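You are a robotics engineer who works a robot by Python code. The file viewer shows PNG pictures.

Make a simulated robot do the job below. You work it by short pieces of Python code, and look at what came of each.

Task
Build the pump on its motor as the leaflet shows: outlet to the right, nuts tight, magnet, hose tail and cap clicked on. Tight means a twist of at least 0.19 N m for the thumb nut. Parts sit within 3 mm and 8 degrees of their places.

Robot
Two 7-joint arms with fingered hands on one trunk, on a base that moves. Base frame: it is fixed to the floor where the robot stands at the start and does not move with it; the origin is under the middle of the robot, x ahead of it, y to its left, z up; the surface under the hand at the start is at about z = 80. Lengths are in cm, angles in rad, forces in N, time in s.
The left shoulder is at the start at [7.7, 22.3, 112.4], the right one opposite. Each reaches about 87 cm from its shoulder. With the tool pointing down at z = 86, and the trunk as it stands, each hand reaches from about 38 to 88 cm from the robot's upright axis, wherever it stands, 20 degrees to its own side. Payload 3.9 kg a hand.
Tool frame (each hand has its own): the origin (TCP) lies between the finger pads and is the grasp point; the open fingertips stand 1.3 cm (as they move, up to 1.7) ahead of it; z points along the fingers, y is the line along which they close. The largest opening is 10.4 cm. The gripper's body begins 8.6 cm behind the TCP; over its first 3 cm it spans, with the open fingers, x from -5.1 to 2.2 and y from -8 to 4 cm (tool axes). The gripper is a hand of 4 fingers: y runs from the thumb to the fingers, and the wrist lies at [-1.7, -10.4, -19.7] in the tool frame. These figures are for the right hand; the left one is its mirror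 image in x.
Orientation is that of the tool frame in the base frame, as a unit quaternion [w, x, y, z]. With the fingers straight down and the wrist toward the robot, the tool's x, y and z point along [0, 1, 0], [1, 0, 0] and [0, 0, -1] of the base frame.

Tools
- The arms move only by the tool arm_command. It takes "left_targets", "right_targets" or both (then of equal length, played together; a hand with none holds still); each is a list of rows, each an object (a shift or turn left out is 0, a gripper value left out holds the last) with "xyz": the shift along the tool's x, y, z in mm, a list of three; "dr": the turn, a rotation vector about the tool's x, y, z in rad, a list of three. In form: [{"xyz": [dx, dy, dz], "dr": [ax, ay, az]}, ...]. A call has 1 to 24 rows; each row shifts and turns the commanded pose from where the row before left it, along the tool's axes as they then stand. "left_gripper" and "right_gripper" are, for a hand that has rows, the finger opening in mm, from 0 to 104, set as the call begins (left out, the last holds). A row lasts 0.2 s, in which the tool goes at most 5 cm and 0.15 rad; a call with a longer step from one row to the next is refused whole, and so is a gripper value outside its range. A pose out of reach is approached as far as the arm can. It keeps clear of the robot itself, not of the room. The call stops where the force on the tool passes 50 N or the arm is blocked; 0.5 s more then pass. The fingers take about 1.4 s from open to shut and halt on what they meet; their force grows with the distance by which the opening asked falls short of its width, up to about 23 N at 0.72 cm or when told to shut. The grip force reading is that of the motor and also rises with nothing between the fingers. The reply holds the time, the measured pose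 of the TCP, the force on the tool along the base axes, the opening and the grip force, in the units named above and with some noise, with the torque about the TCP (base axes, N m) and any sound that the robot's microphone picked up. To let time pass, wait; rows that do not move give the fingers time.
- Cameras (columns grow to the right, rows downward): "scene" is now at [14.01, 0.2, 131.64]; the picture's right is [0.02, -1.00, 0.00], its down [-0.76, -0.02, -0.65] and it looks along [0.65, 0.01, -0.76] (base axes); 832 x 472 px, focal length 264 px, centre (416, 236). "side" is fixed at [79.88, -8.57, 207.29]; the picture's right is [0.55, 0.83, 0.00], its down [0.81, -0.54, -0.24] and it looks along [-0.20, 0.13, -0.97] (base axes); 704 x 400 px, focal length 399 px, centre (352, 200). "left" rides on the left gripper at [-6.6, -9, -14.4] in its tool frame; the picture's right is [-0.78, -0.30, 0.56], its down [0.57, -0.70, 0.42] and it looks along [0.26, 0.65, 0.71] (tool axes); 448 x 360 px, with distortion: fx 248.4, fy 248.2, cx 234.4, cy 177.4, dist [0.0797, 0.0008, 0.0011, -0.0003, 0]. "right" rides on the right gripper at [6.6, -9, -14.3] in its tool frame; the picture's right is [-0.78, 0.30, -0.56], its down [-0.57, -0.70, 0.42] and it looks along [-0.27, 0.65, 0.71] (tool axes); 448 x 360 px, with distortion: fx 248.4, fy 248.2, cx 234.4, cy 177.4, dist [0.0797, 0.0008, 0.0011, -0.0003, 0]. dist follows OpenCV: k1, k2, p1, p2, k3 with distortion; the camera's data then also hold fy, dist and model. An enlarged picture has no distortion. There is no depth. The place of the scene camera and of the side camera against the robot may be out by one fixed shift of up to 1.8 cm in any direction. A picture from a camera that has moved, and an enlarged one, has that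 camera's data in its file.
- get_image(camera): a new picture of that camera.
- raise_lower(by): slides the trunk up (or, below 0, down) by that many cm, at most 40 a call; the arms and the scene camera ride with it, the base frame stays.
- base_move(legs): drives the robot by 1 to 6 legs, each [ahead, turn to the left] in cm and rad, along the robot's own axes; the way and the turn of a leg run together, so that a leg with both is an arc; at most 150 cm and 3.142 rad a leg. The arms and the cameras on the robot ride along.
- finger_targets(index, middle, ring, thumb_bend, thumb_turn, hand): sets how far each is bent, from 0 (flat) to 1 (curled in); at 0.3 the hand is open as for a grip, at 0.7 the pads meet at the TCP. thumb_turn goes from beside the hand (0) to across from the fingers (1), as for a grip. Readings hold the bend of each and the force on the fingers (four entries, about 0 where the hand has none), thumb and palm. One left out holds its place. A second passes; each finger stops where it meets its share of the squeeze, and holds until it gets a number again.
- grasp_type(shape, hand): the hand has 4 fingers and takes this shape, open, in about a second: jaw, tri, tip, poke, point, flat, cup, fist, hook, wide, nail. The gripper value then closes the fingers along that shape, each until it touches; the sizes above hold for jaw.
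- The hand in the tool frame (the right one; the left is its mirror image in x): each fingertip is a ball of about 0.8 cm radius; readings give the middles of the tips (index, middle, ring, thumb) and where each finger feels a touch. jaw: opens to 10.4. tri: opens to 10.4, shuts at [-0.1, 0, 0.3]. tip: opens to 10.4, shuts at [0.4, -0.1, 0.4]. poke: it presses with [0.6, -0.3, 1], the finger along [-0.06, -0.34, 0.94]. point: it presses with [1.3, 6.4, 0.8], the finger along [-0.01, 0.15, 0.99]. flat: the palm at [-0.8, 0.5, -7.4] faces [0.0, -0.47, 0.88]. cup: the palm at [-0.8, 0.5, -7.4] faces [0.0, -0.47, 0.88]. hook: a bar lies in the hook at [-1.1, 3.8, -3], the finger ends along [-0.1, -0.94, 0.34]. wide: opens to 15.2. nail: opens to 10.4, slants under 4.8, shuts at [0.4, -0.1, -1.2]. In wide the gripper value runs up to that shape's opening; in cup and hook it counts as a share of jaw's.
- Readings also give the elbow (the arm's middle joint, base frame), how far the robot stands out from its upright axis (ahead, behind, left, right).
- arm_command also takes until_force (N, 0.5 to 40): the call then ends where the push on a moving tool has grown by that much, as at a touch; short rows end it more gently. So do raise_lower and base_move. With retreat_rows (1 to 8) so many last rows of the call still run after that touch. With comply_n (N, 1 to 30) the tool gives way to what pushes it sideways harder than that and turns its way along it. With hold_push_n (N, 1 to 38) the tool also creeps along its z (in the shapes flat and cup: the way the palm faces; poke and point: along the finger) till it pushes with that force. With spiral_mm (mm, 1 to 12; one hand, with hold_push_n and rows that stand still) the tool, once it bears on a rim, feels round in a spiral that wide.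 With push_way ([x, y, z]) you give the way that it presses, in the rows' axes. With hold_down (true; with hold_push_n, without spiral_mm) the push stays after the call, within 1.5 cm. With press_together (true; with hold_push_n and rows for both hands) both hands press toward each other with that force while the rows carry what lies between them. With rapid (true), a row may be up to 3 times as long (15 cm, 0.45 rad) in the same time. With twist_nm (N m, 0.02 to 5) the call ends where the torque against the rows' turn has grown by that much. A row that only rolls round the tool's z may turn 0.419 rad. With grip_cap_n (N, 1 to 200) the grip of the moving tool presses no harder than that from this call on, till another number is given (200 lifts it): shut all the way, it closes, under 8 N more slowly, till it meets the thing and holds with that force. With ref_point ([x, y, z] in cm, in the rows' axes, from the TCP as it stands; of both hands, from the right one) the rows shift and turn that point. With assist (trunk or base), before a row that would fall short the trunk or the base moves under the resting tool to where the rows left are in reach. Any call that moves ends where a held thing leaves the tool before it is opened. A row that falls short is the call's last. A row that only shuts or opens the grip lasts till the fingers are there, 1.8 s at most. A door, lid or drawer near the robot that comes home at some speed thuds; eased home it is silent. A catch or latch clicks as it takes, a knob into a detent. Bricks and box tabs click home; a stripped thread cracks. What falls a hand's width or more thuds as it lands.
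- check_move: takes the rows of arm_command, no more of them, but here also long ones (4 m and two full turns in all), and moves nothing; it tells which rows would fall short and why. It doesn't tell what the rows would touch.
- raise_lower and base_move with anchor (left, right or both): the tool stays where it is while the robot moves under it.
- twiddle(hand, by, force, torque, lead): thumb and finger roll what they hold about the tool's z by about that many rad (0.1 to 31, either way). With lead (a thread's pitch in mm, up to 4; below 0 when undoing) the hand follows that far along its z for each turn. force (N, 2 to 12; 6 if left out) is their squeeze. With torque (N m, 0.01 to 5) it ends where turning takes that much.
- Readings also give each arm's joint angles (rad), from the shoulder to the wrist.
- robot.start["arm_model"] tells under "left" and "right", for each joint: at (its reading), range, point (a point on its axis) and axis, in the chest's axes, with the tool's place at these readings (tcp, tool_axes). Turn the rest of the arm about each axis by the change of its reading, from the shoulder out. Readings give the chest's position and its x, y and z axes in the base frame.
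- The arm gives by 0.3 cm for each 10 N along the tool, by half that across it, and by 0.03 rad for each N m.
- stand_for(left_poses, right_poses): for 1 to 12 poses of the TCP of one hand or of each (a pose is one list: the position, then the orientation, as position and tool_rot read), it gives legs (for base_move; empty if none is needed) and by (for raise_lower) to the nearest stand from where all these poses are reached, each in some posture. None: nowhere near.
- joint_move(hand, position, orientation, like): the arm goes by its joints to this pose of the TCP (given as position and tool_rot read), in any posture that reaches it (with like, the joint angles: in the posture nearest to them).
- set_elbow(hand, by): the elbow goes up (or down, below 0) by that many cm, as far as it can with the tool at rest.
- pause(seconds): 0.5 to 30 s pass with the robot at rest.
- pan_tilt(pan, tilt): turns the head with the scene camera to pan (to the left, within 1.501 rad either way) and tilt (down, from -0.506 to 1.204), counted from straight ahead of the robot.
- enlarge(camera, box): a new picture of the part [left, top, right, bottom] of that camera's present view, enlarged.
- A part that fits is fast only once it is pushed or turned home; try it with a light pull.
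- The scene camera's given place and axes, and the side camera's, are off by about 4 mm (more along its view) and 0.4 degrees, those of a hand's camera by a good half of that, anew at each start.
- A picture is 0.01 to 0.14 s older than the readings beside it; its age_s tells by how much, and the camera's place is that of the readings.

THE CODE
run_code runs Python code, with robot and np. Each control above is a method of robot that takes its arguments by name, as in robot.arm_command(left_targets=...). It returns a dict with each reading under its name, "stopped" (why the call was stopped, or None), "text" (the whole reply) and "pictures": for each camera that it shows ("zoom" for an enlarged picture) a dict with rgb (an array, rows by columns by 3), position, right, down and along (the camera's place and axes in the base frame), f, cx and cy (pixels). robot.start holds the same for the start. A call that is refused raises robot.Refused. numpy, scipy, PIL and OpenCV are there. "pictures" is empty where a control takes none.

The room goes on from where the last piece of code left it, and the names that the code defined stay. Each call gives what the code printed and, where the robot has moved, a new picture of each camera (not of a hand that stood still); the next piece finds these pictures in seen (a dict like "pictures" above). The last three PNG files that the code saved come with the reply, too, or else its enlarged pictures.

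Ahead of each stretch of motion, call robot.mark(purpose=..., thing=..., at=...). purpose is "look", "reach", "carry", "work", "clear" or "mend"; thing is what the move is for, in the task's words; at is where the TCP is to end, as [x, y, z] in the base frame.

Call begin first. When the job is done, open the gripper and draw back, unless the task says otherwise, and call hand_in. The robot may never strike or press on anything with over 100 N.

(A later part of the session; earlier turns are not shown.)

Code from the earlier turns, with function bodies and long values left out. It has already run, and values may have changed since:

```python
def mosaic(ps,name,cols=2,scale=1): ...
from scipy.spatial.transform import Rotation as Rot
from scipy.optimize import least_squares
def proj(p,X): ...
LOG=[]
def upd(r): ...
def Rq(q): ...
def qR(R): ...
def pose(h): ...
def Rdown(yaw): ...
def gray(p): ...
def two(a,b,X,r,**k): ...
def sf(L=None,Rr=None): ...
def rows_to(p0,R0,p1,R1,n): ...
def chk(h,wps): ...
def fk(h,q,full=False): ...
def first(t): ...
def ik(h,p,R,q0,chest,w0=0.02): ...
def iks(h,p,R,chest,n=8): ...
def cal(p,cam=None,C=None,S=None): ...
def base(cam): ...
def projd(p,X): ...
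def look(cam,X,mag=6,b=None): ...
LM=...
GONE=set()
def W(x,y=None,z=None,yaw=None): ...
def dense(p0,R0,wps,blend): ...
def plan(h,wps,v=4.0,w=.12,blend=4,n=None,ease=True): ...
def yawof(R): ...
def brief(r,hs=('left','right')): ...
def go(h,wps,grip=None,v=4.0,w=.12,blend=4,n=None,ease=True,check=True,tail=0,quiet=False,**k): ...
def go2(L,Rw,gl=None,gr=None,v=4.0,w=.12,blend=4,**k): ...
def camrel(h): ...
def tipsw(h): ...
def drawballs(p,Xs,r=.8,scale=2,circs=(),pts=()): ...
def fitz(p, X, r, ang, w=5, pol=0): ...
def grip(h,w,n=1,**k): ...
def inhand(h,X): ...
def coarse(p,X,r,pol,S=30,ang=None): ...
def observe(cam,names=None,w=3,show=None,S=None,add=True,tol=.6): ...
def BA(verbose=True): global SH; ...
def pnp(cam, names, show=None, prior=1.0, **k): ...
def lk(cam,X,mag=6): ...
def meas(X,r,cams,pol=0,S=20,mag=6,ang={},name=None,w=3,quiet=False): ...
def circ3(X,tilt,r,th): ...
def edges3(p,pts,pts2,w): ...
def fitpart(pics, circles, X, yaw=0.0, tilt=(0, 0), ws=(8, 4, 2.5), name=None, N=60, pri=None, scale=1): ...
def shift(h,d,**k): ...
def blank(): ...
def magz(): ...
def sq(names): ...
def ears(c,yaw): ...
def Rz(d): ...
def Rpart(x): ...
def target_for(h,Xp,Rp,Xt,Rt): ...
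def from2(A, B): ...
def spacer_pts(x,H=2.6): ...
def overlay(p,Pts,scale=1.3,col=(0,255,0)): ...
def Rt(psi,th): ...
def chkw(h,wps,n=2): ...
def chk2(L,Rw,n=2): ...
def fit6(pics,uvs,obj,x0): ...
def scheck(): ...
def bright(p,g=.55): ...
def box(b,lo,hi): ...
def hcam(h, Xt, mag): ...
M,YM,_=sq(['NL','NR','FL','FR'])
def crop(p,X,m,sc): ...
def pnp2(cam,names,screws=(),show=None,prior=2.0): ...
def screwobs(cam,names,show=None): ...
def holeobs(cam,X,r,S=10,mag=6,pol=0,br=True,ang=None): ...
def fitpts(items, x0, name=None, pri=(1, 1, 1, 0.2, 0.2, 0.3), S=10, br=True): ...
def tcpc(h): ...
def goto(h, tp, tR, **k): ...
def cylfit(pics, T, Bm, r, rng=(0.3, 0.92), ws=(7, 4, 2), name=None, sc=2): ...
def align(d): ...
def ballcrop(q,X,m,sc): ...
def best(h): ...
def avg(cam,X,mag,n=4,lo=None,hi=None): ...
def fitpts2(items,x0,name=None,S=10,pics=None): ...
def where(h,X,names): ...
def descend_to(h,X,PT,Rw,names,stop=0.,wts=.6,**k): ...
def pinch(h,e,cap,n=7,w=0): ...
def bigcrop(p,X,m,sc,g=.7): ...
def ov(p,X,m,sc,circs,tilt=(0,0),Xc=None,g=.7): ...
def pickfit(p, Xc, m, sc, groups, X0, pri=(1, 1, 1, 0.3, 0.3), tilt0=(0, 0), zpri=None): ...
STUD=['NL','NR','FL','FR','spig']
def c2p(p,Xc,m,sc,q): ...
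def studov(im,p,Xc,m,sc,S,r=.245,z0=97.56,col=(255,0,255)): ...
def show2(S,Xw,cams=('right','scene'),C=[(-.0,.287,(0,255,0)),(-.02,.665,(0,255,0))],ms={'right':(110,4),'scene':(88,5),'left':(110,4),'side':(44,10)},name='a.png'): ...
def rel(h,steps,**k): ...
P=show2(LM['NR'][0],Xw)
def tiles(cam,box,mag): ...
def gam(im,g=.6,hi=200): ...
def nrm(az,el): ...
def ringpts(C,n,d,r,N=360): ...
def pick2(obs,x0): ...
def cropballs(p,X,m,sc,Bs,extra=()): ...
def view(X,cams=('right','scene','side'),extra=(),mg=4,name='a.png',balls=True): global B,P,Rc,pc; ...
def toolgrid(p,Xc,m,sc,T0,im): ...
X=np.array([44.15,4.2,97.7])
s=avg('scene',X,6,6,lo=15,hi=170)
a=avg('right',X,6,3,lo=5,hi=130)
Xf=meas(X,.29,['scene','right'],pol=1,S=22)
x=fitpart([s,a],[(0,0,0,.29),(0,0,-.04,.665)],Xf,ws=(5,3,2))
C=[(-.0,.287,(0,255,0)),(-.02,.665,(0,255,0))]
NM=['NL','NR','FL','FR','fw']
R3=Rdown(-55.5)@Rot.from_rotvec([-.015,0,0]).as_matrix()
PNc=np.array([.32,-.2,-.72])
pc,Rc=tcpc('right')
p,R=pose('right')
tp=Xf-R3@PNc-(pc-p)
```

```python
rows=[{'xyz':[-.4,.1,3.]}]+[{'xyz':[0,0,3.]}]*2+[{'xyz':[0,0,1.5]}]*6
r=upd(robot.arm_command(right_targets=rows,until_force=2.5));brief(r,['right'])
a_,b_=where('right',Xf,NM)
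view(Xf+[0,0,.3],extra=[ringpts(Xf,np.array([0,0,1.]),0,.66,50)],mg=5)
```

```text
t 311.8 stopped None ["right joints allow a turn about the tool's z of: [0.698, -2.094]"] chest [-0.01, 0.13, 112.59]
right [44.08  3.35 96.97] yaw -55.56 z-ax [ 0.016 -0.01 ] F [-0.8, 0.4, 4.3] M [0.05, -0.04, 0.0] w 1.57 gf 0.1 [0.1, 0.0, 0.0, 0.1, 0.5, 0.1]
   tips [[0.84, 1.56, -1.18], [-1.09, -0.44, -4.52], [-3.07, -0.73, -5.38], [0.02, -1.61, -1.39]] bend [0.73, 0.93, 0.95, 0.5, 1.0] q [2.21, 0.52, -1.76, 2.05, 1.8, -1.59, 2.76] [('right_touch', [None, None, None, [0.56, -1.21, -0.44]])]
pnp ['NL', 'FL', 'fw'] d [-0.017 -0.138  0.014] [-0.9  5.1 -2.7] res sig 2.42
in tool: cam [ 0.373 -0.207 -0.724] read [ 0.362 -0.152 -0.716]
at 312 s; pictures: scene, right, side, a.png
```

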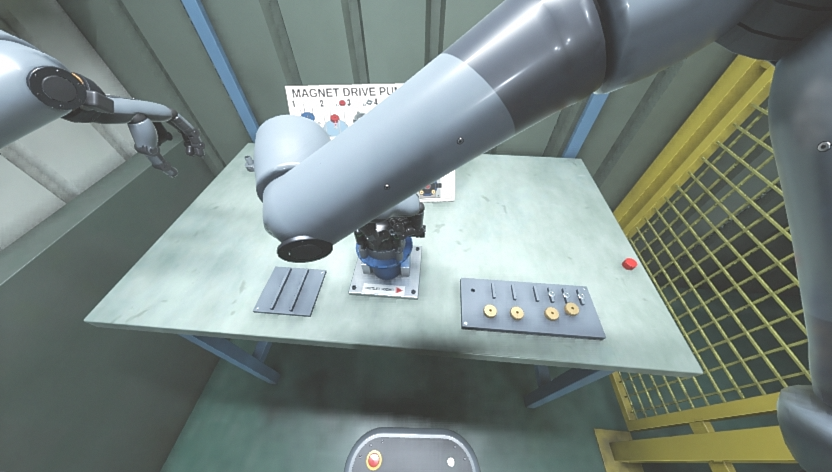

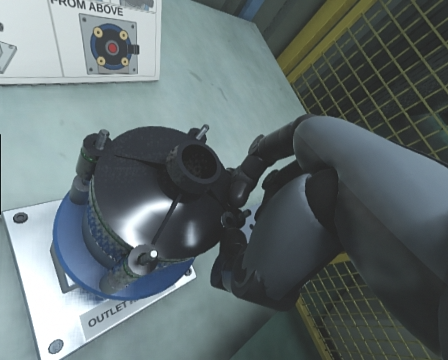

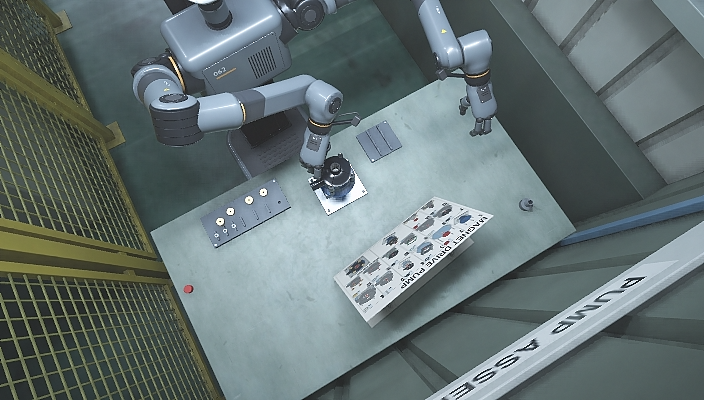

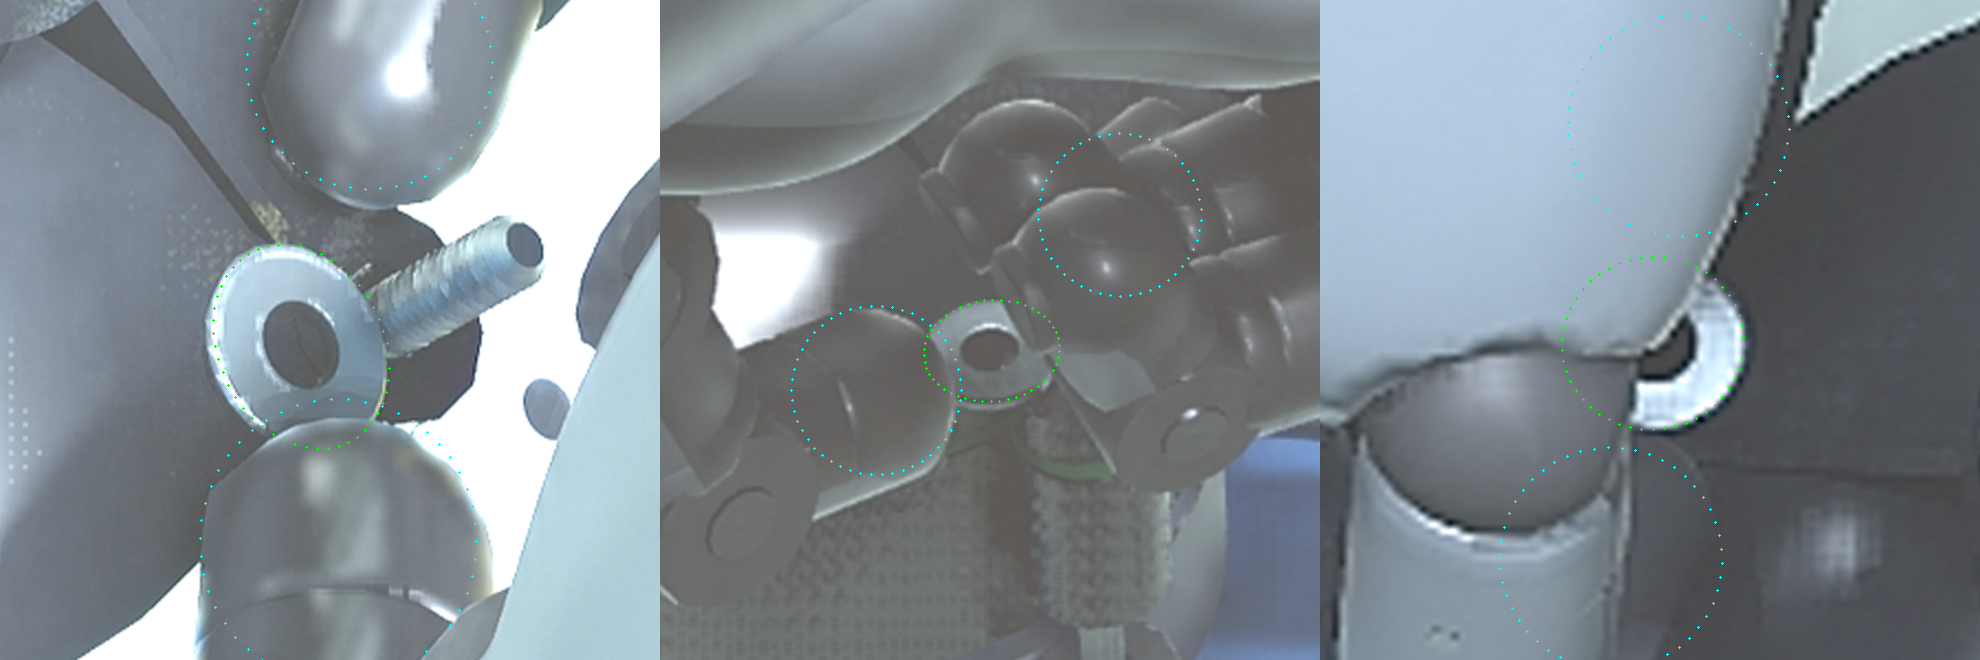

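```python
r=upd(robot.arm_command(right_targets=[{'xyz':[0,0,0]}]*6,right_gripper=3.,grip_cap_n=5,hold_push_n=3.5));brief(r,['right'])
GONE.add('fw')
a_,b_=where('right',Xf,NM)
view(Xf+[0,0,.3],extra=[ringpts(Xf,np.array([0,0,1.]),0,.66,50)],mg=6,cams=('right','scene'))
```

```text
t 313.6 stopped stopped in row 6 (right hand): the held thing left the tool; the commanded pose is now the measured one ["right joints allow a turn about the tool's z of: [0.698, -2.094]", 'stopped in row 6 (right hand): the held thing left the tool; the commanded pose is now the measured one'] chest [0.08, 0.08, 112.58]
right [44.21  3.09 96.86] yaw -55.92 z-ax [ 0.014 -0.011] F [2.2, -2.4, 0.7] M [0.04, 0.05, 0.0] w 0.4 gf 5.1 [1.2, 0.0, 0.0, 0.0, 0.0, 0.0]
   tips [[0.76, 0.68, -1.32], [-1.12, -0.27, -5.57], [-2.97, -0.45, -6.29], [0.11, -0.93, -1.34]] bend [0.75, 1.0, 1.0, 0.52, 1.0] q [2.21, 0.52, -1.76, 2.05, 1.8, -1.59, 2.76] [('right_mean force', [1.25, -1.28, 3.31]), ('right_touch', [[0.88, 0.22, -0.57], None, None, None])]
pnp ['NL', 'FL'] d [-0.059 -0.098  0.279] [  0.8  -0.8 -13. ] res sig 0.72
in tool: cam [ 0.288 -0.561 -0.86 ] read [ 0.398 -0.441 -0.831]
at 316 s; pictures: scene, right, side, a.png
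```

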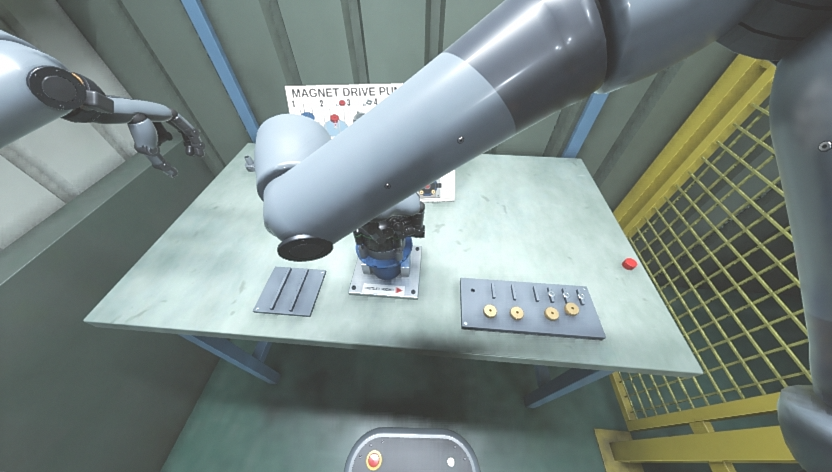

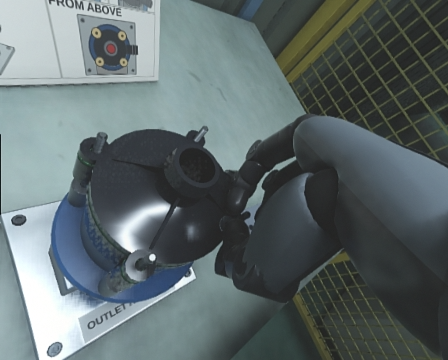

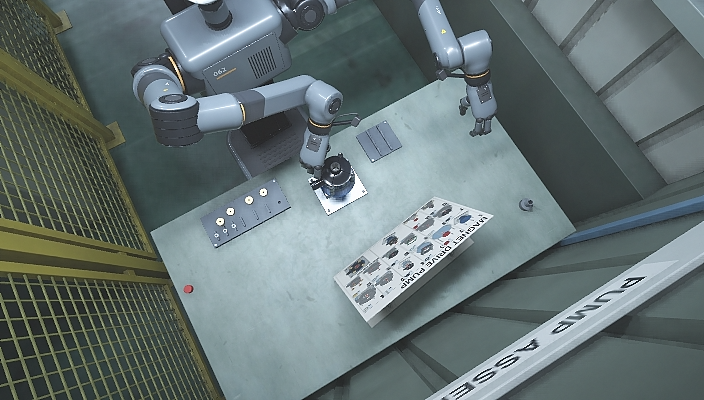

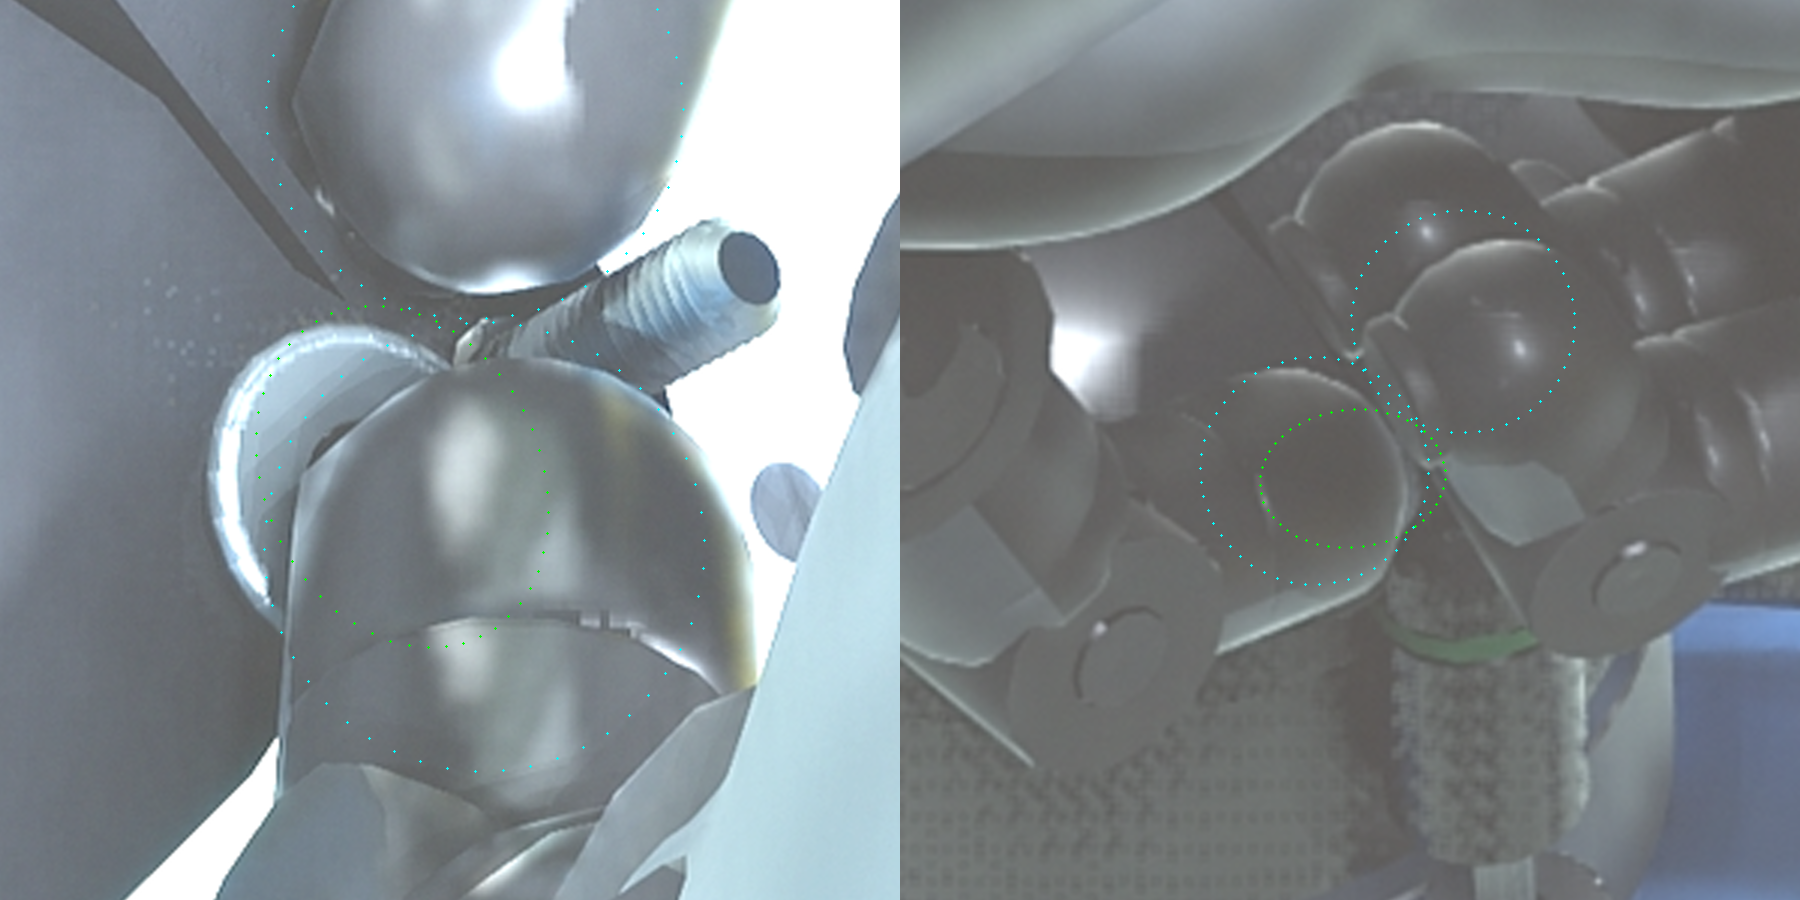

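```python
pnp2('right',['NL','NR','FL','FR','spig']);pc,Rc=tcpc('right')
X=Xf+[0,0,.3];a=avg('right',X,6,3,lo=5,hi=130);t=avg('side',X,6,6,lo=10,hi=170)
mosaic([studov(cropballs(a,X,150,3,[],[ringpts(Xf,np.array([0,0,1.]),0,.66,50)]),a,X,150,3,LM['NR'][0]),cropballs(t,X,45,10,[],[ringpts(Xf,np.array([0,0,1.]),0,.66,50)])],'a.png',2)
r=upd(robot.pause(seconds=.5));brief(r,['right'])
```

```text
pnp ['NL', 'NR', 'spig'] d [ 0.149 -0.045 -0.049] [-1.4 -7.2  3.6] res sig 15.31
t 322.1 stopped None [] chest [0.01, 0.11, 112.58]
right [44.13  3.25 97.09] yaw -55.81 z-ax [ 0.016 -0.01 ] F [-0.8, -0.3, 4.1] M [0.04, -0.05, -0.07] w 0.4 gf 0.1 [0.1, 0.0, 0.0, 0.0, 0.1, 0.1]
   tips [[0.81, 0.95, -1.12], [-1.11, -0.33, -4.61], [-2.95, -0.68, -5.45], [0.07, -1.0, -1.3]] bend [0.75, 0.93, 0.95, 0.52, 1.0] q [2.21, 0.52, -1.76, 2.05, 1.8, -1.59, 2.76] [('right_mean force', [-0.28, -0.61, 3.16])]
at 322 s; pictures: scene, side, a.png
```

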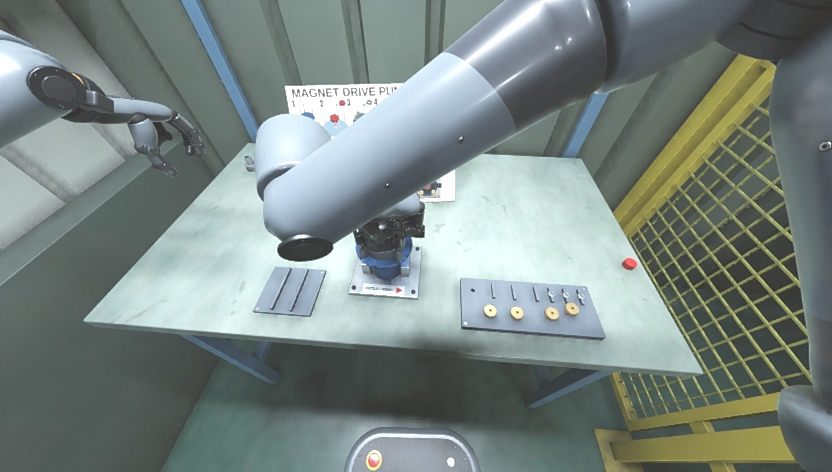

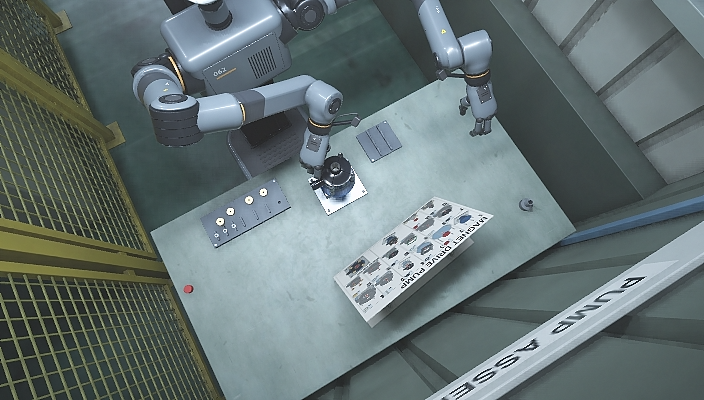

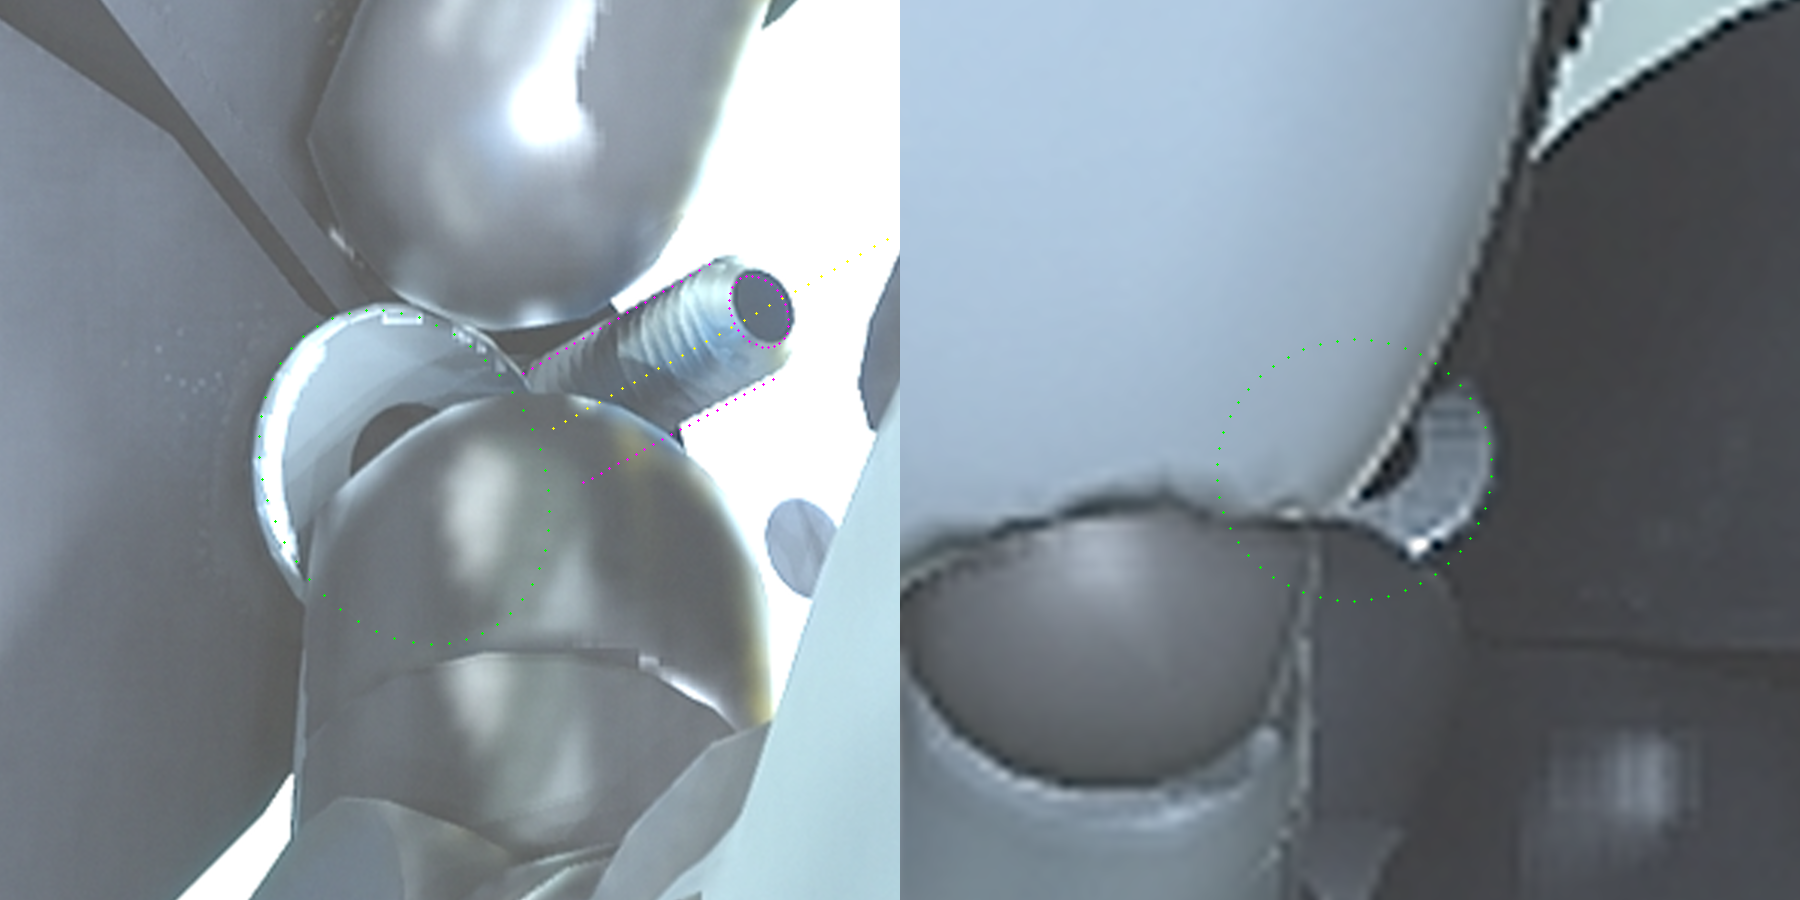

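```python
r=upd(robot.arm_command(right_targets=[{'xyz':[0,0,0]}]*5,right_gripper=0.,grip_cap_n=4,hold_push_n=3));brief(r,['right'])
X=Xf+[0,0,.3];a=avg('right',X,6,1,lo=5,hi=130);t=avg('scene',X,6,2,lo=10,hi=170)
mosaic([studov(cropballs(a,X,150,3,[],[ringpts(Xf,np.array([0,0,1.]),0,.66,50)]),a,X,150,3,LM['NR'][0]),cropballs(t,X,90,5,[],[ringpts(Xf,np.array([0,0,1.]),0,.66,50)])],'a.png',2)
```

```text
t 326.0 stopped None ["right joints allow a turn about the tool's z of: [0.698, -2.094]"] chest [0.07, 0.07, 112.58]
right [44.22  3.18 96.91] yaw -55.92 z-ax [ 0.014 -0.012] F [3.3, -3.7, 2.5] M [0.02, -0.04, -0.03] w 0.12 gf 4.6 [0.0, 0.1, 0.0, 0.0, 0.4, 0.0]
   tips [[0.83, 0.78, -1.17], [-1.1, -0.36, -5.34], [-2.99, -0.65, -6.01], [0.14, -0.59, -1.46]] bend [0.75, 0.98, 0.99, 0.56, 1.0] q [2.21, 0.52, -1.76, 2.05, 1.8, -1.59, 2.76] [('right_mean force', [1.53, -2.05, 2.43]), ('right_touch', [None, None, None, [-0.19, 0.04, -0.71]])]
at 327 s; pictures: scene, side, a.png
```

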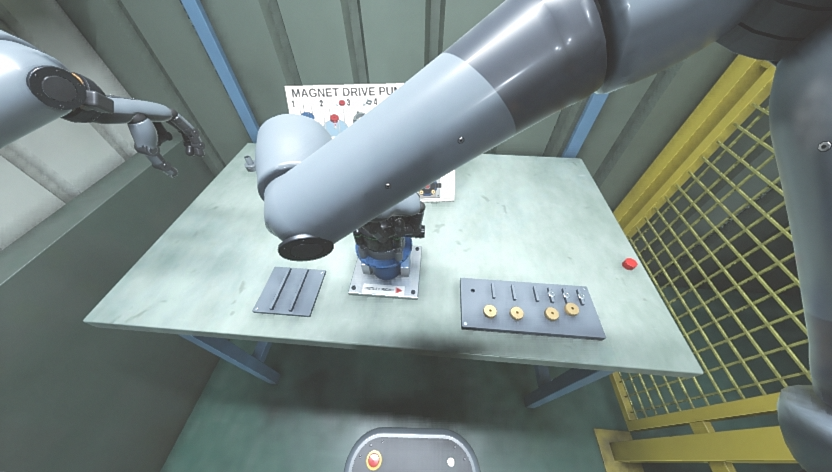

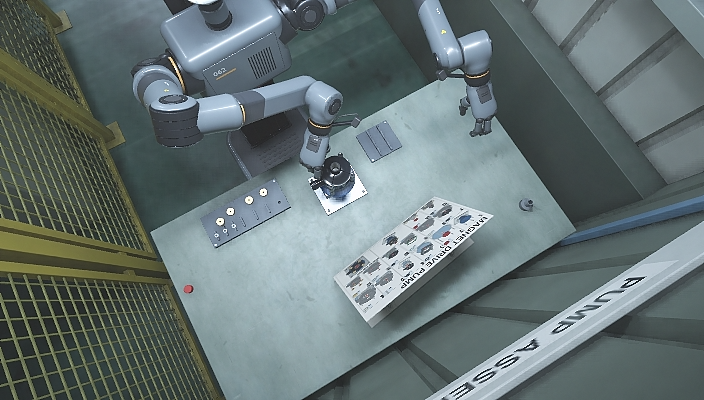

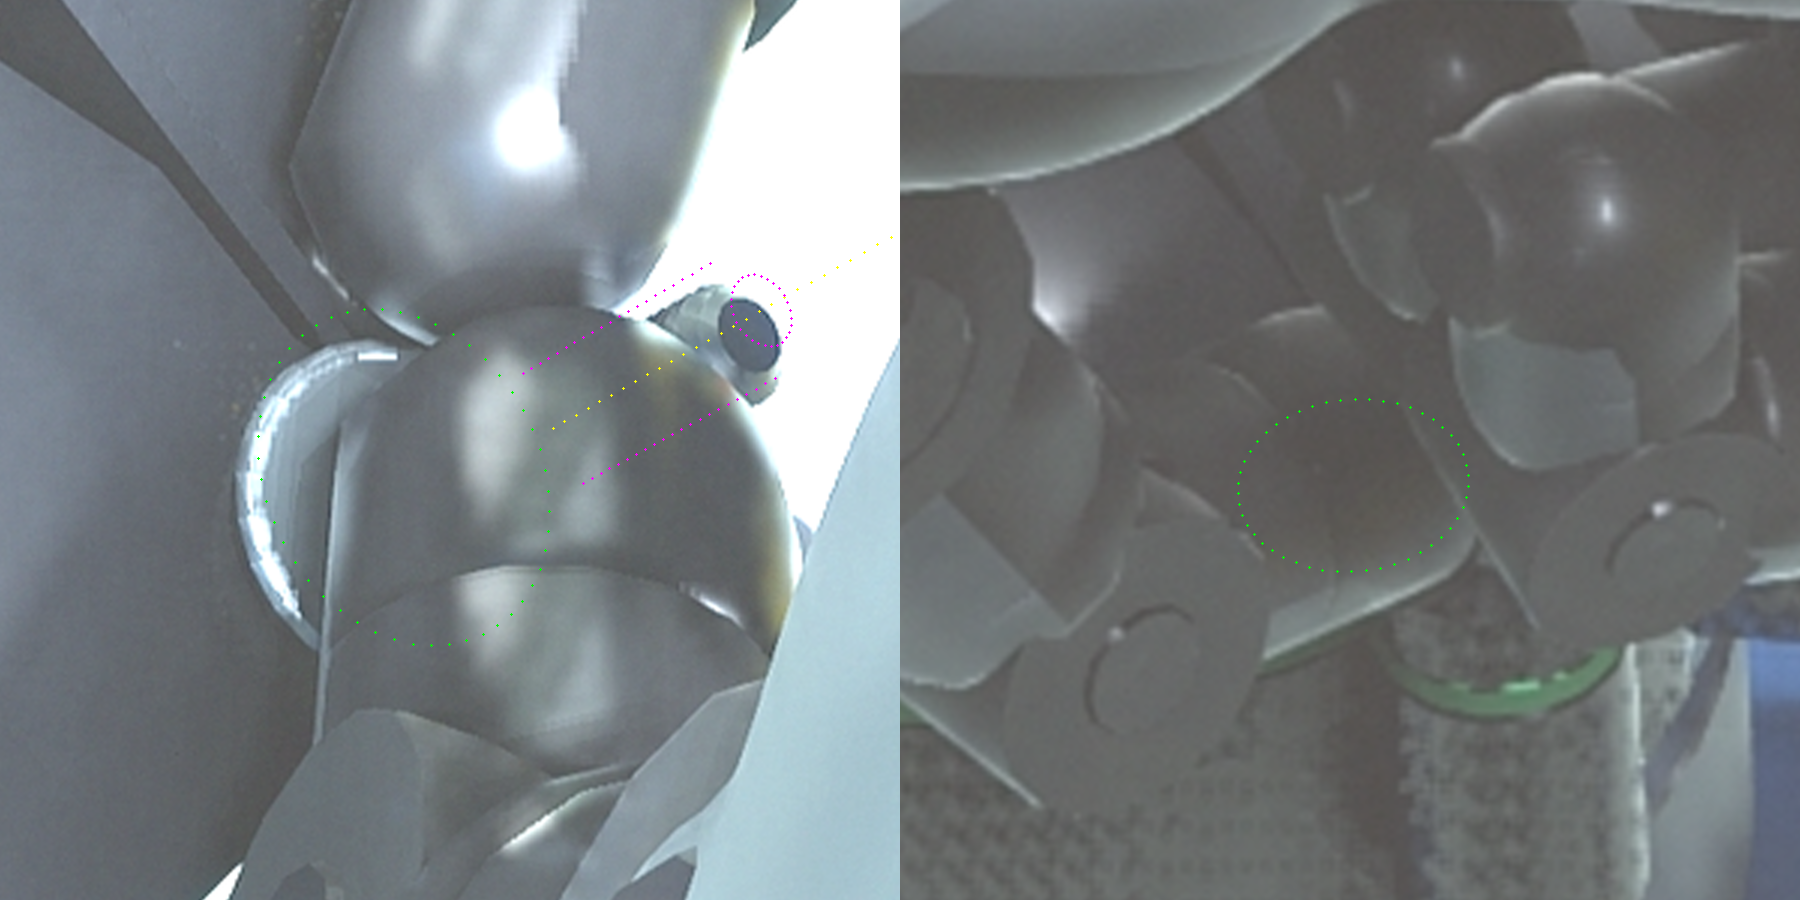

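```python
rows=[{'xyz':[0,0,-3.],'dr':[0,0,0]},{'xyz':[0,0,-2.5],'dr':[-.025,0,0]},{'xyz':[0,0,0],'dr':[-.025,0,0]},{'xyz':[0,0,0]}]
r=upd(robot.arm_command(right_targets=rows,right_gripper=13.,ref_point=[.4,-.1,-.45]));brief(r,['right'])
GONE.discard('fw')
a_,b_=where('right',Xf,NM)
view(Xf+[0,0,.3],extra=[ringpts(Xf,np.array([0,0,1.]),0,.66,50)],mg=6,cams=('right','scene'))
```

```text
t 330.1 stopped None ["right joints allow a turn about the tool's z of: [0.524, -2.094]"] chest [0.05, 0.11, 112.58]
right [44.21  3.25 97.44] yaw -55.80 z-ax [ 0.046 -0.049] F [0.8, 0.9, 0.0] M [0.0, -0.01, -0.01] w 1.26 gf 0.2 [0.0, 0.0, 0.1, 0.0, 0.0, 0.0]
   tips [[0.79, 1.3, -1.21], [-1.11, -0.36, -4.66], [-3.02, -0.66, -5.31], [0.09, -1.45, -1.31]] bend [0.73, 0.93, 0.95, 0.5, 1.0] q [2.23, 0.5, -1.76, 2.04, 1.8, -1.62, 2.77] []
pnp ['NL', 'FL'] d [0.04  0.015 0.028] [ 0.2 -0.2 -0.7] res sig 0.22
in tool: cam [ 0.31  -0.412 -0.277] read [ 0.308 -0.304 -0.264]
at 330 s; pictures: scene, right, side, a.png
```

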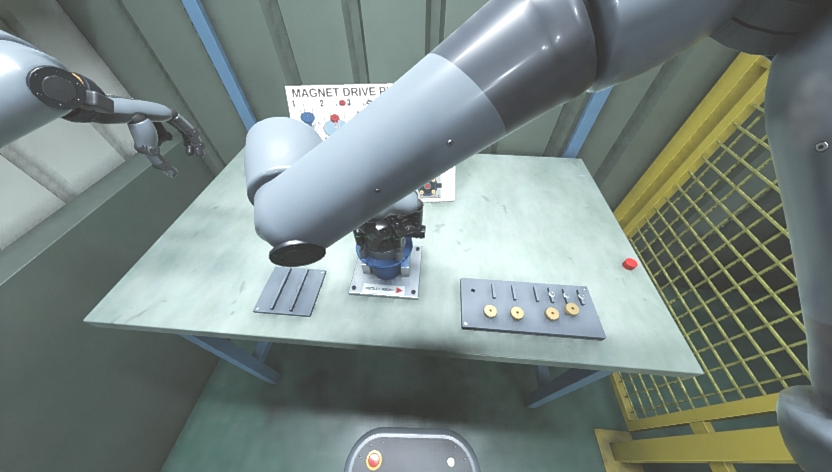

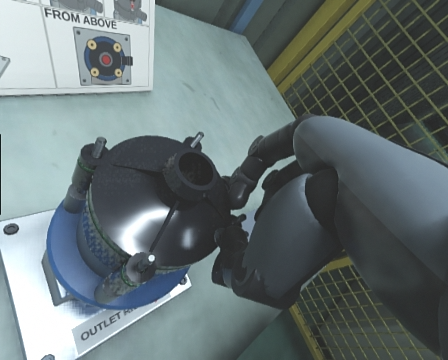

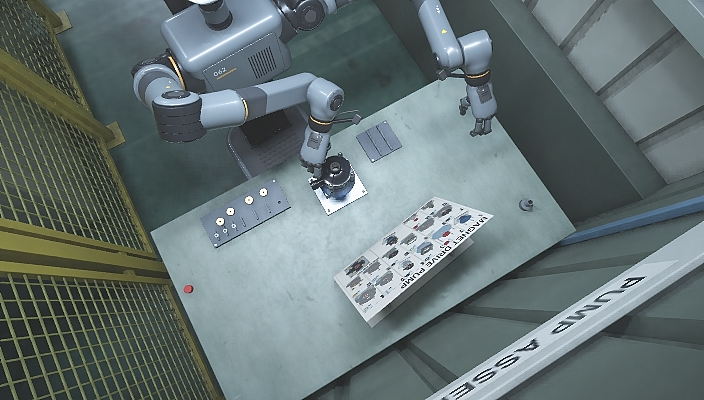

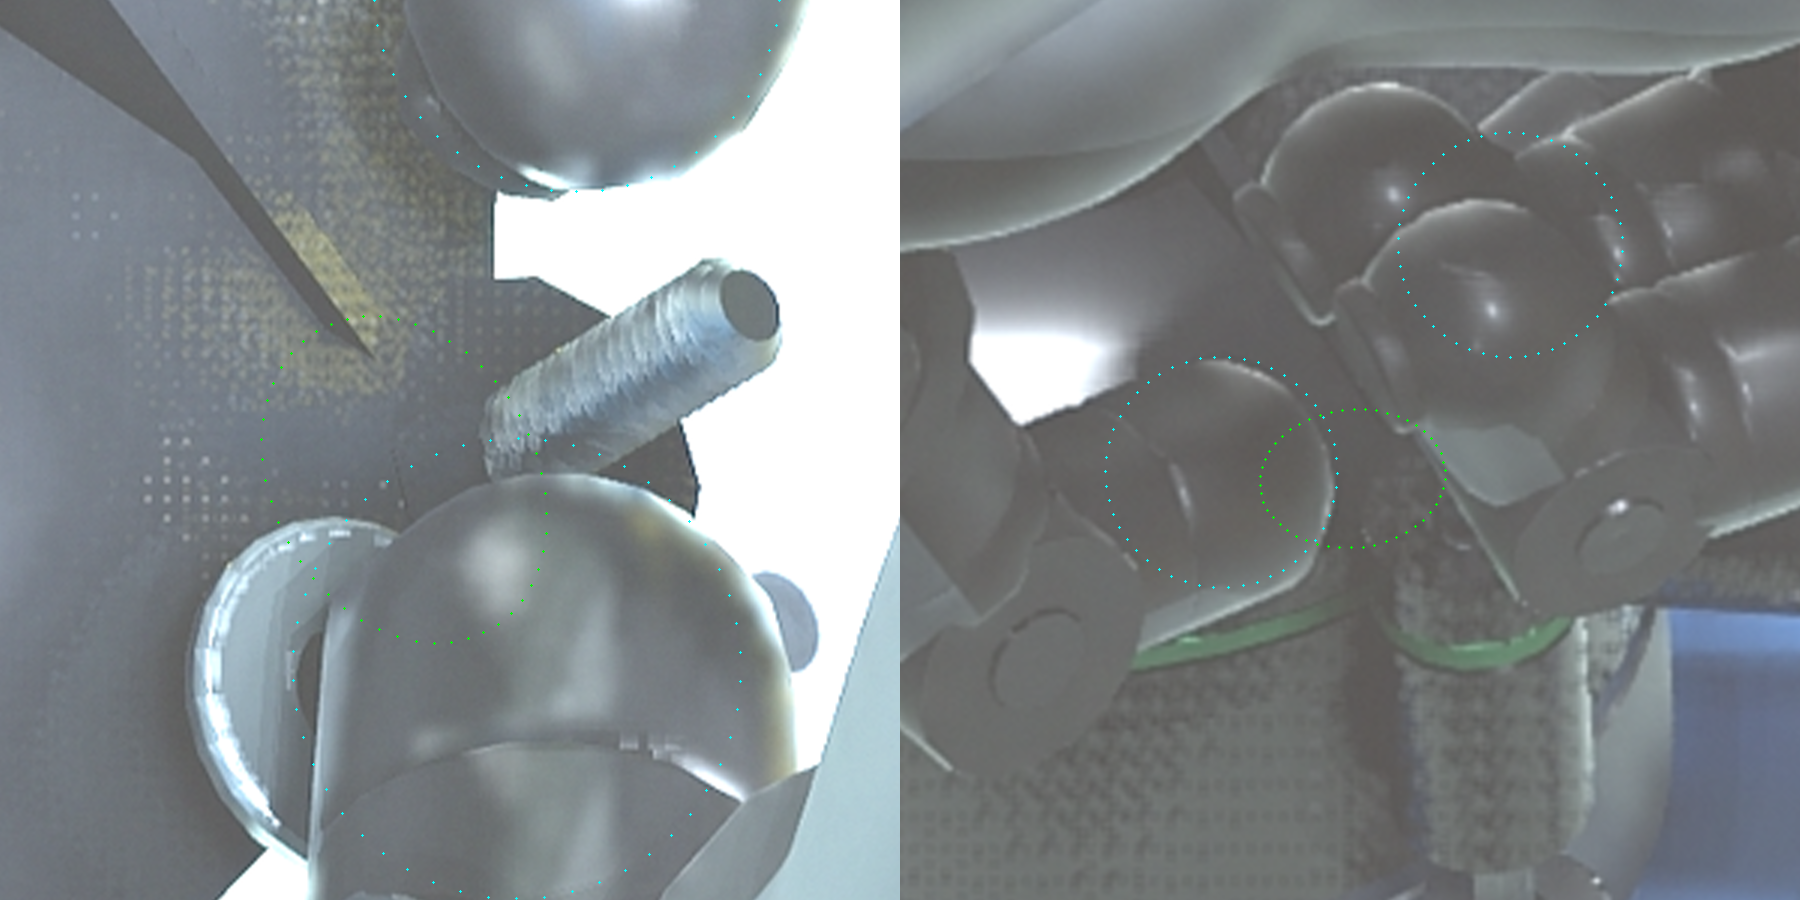

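```python
GONE.add('fw')
X=Xf+[0,0,.3]
G=[(-.11,.665,[(240,555),(205,605),(187,670),(190,740),(215,800),(260,845)]),(-.04,.665,[(395,530),(340,517),(290,525)]),(-.03,.287,[(297,690),(305,655),(320,635),(303,730)])]
x=pickfit(P['right'],X,150,3,G,Xf+[-.45,.75,0],pri=(1,1,.02,.2,.2))
Xf2=x[:3];print('rad',np.linalg.norm((Xf2-M)[:2]),'ang',np.degrees(np.arctan2(*(Xf2-M)[1::-1]))%360,Xf2-LM['NR'][0],Rc.T@(Xf2-pc))
t=avg('side',Xf2,6,6,lo=10,hi=170)
mosaic([ov(P['right'],Xf2,150,3,C,x[3:5],Xc=X,g=1),cropballs(t,Xf2,45,10,[],[ringpts(Xf2,np.array([0,0,1.]),0,.66,50)])],'a.png',2)
```

```text
pick [43.653  4.395 97.704] [-11.7  -3.9] rms 1.3146596546455438
rad 4.504511971169733 ang 201.73886106240613 [-0.513  1.567 -1.231] [ 0.19  -1.347 -0.358]
at 330 s; pictures: a.png
```

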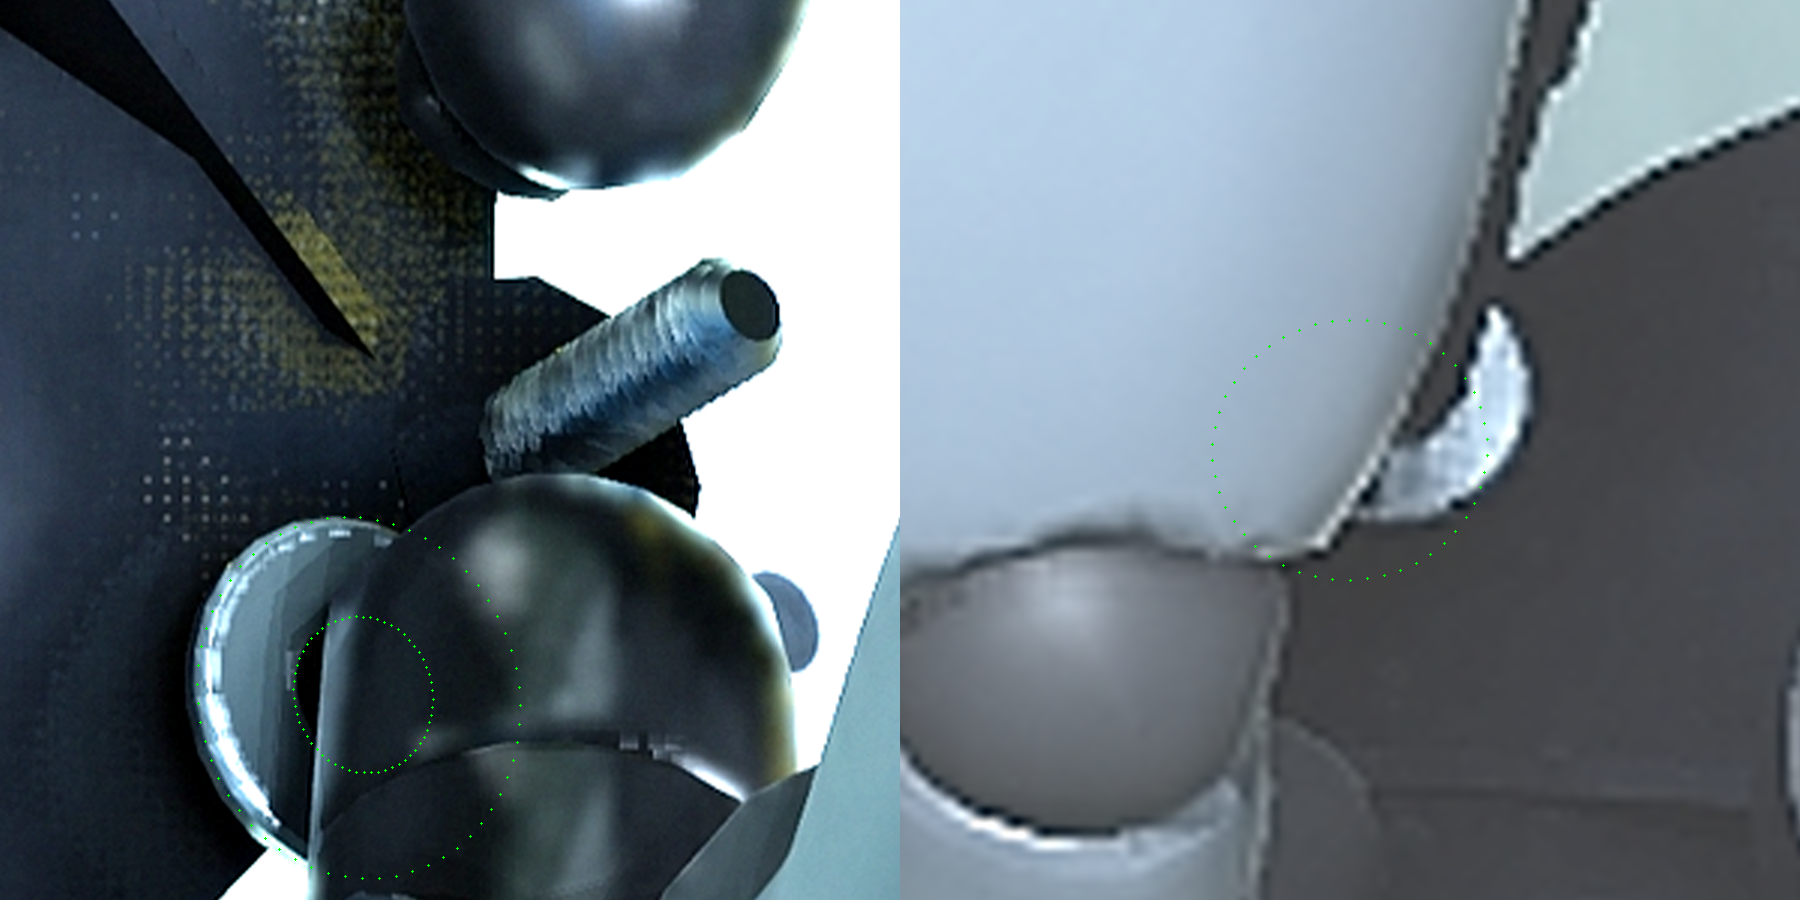

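```python
pnp2('side',['NL','FL','FR','spig']);t=avg('side',Xf2,6,6,lo=10,hi=170)
def pick3(obs,X0,pri=(1,1,.2,.2,.2)):
    th=np.linspace(0,2*np.pi,360,endpoint=False)
    def f(x):
        Rt=Rot.from_rotvec([x[3],x[4],0]).as_matrix();e=[]
        for p,Xc,m,sc,cz,r,pts in obs:
            uv=proj(p,x[:3]+np.c_[r*np.cos(th),r*np.sin(th),cz+0*th]@Rt.T)
            for q in pts:
                q=c2p(p,Xc,m,sc,q);k=np.linalg.norm(uv-q,axis=1).argmin();tt=uv[(k+1)%360]-uv[k-1];e.append(np.array([tt[1],-tt[0]])@(q-uv[k])/np.linalg.norm(tt)/.6)
        return np.r_[e,(x-np.r_[X0,0,0])/np.array(pri)]
    s=least_squares(f,np.r_[X0,0,0]);print('pick',s.x[:3],np.degrees(s.x[3:]).round(1),'rms',np.sqrt(np.mean(s.fun[:-5]**2))*.6);return s.x
ob=[(P['right'],X,150,3,cz,r_,pts) for cz,r_,pts in G]+[(t,Xf2,45,10,-.06,.665,[(595,305),(620,340),(632,400),(615,460),(575,500),(520,518),(470,520)])]
x=pick3(ob,Xf2);Xf3=x[:3]
print('rad',np.linalg.norm((Xf3-M)[:2]),'ang',np.degrees(np.arctan2(*(Xf3-M)[1::-1]))%360,Xf3-LM['NR'][0],Rc.T@(Xf3-pc))
mosaic([ov(P['right'],Xf3,150,3,C,x[3:5],Xc=X,g=1),ov(t,Xf3,45,10,C,x[3:5],Xc=Xf2,g=1)],'a.png',2)
```

```text
pnp ['NL', 'FL', 'FR'] d [-0.002 -0.006  0.024] [-0.1  0.   0.1] res sig 0.55
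pick [43.644  4.699 98.105] [-8.9 -1. ] rms 0.7991585076234995
rad 4.409393378962982 ang 198.01643391718335 [-0.522  1.872 -0.829] [ 0.358 -1.577 -0.775]
at 330 s; pictures: a.png
```

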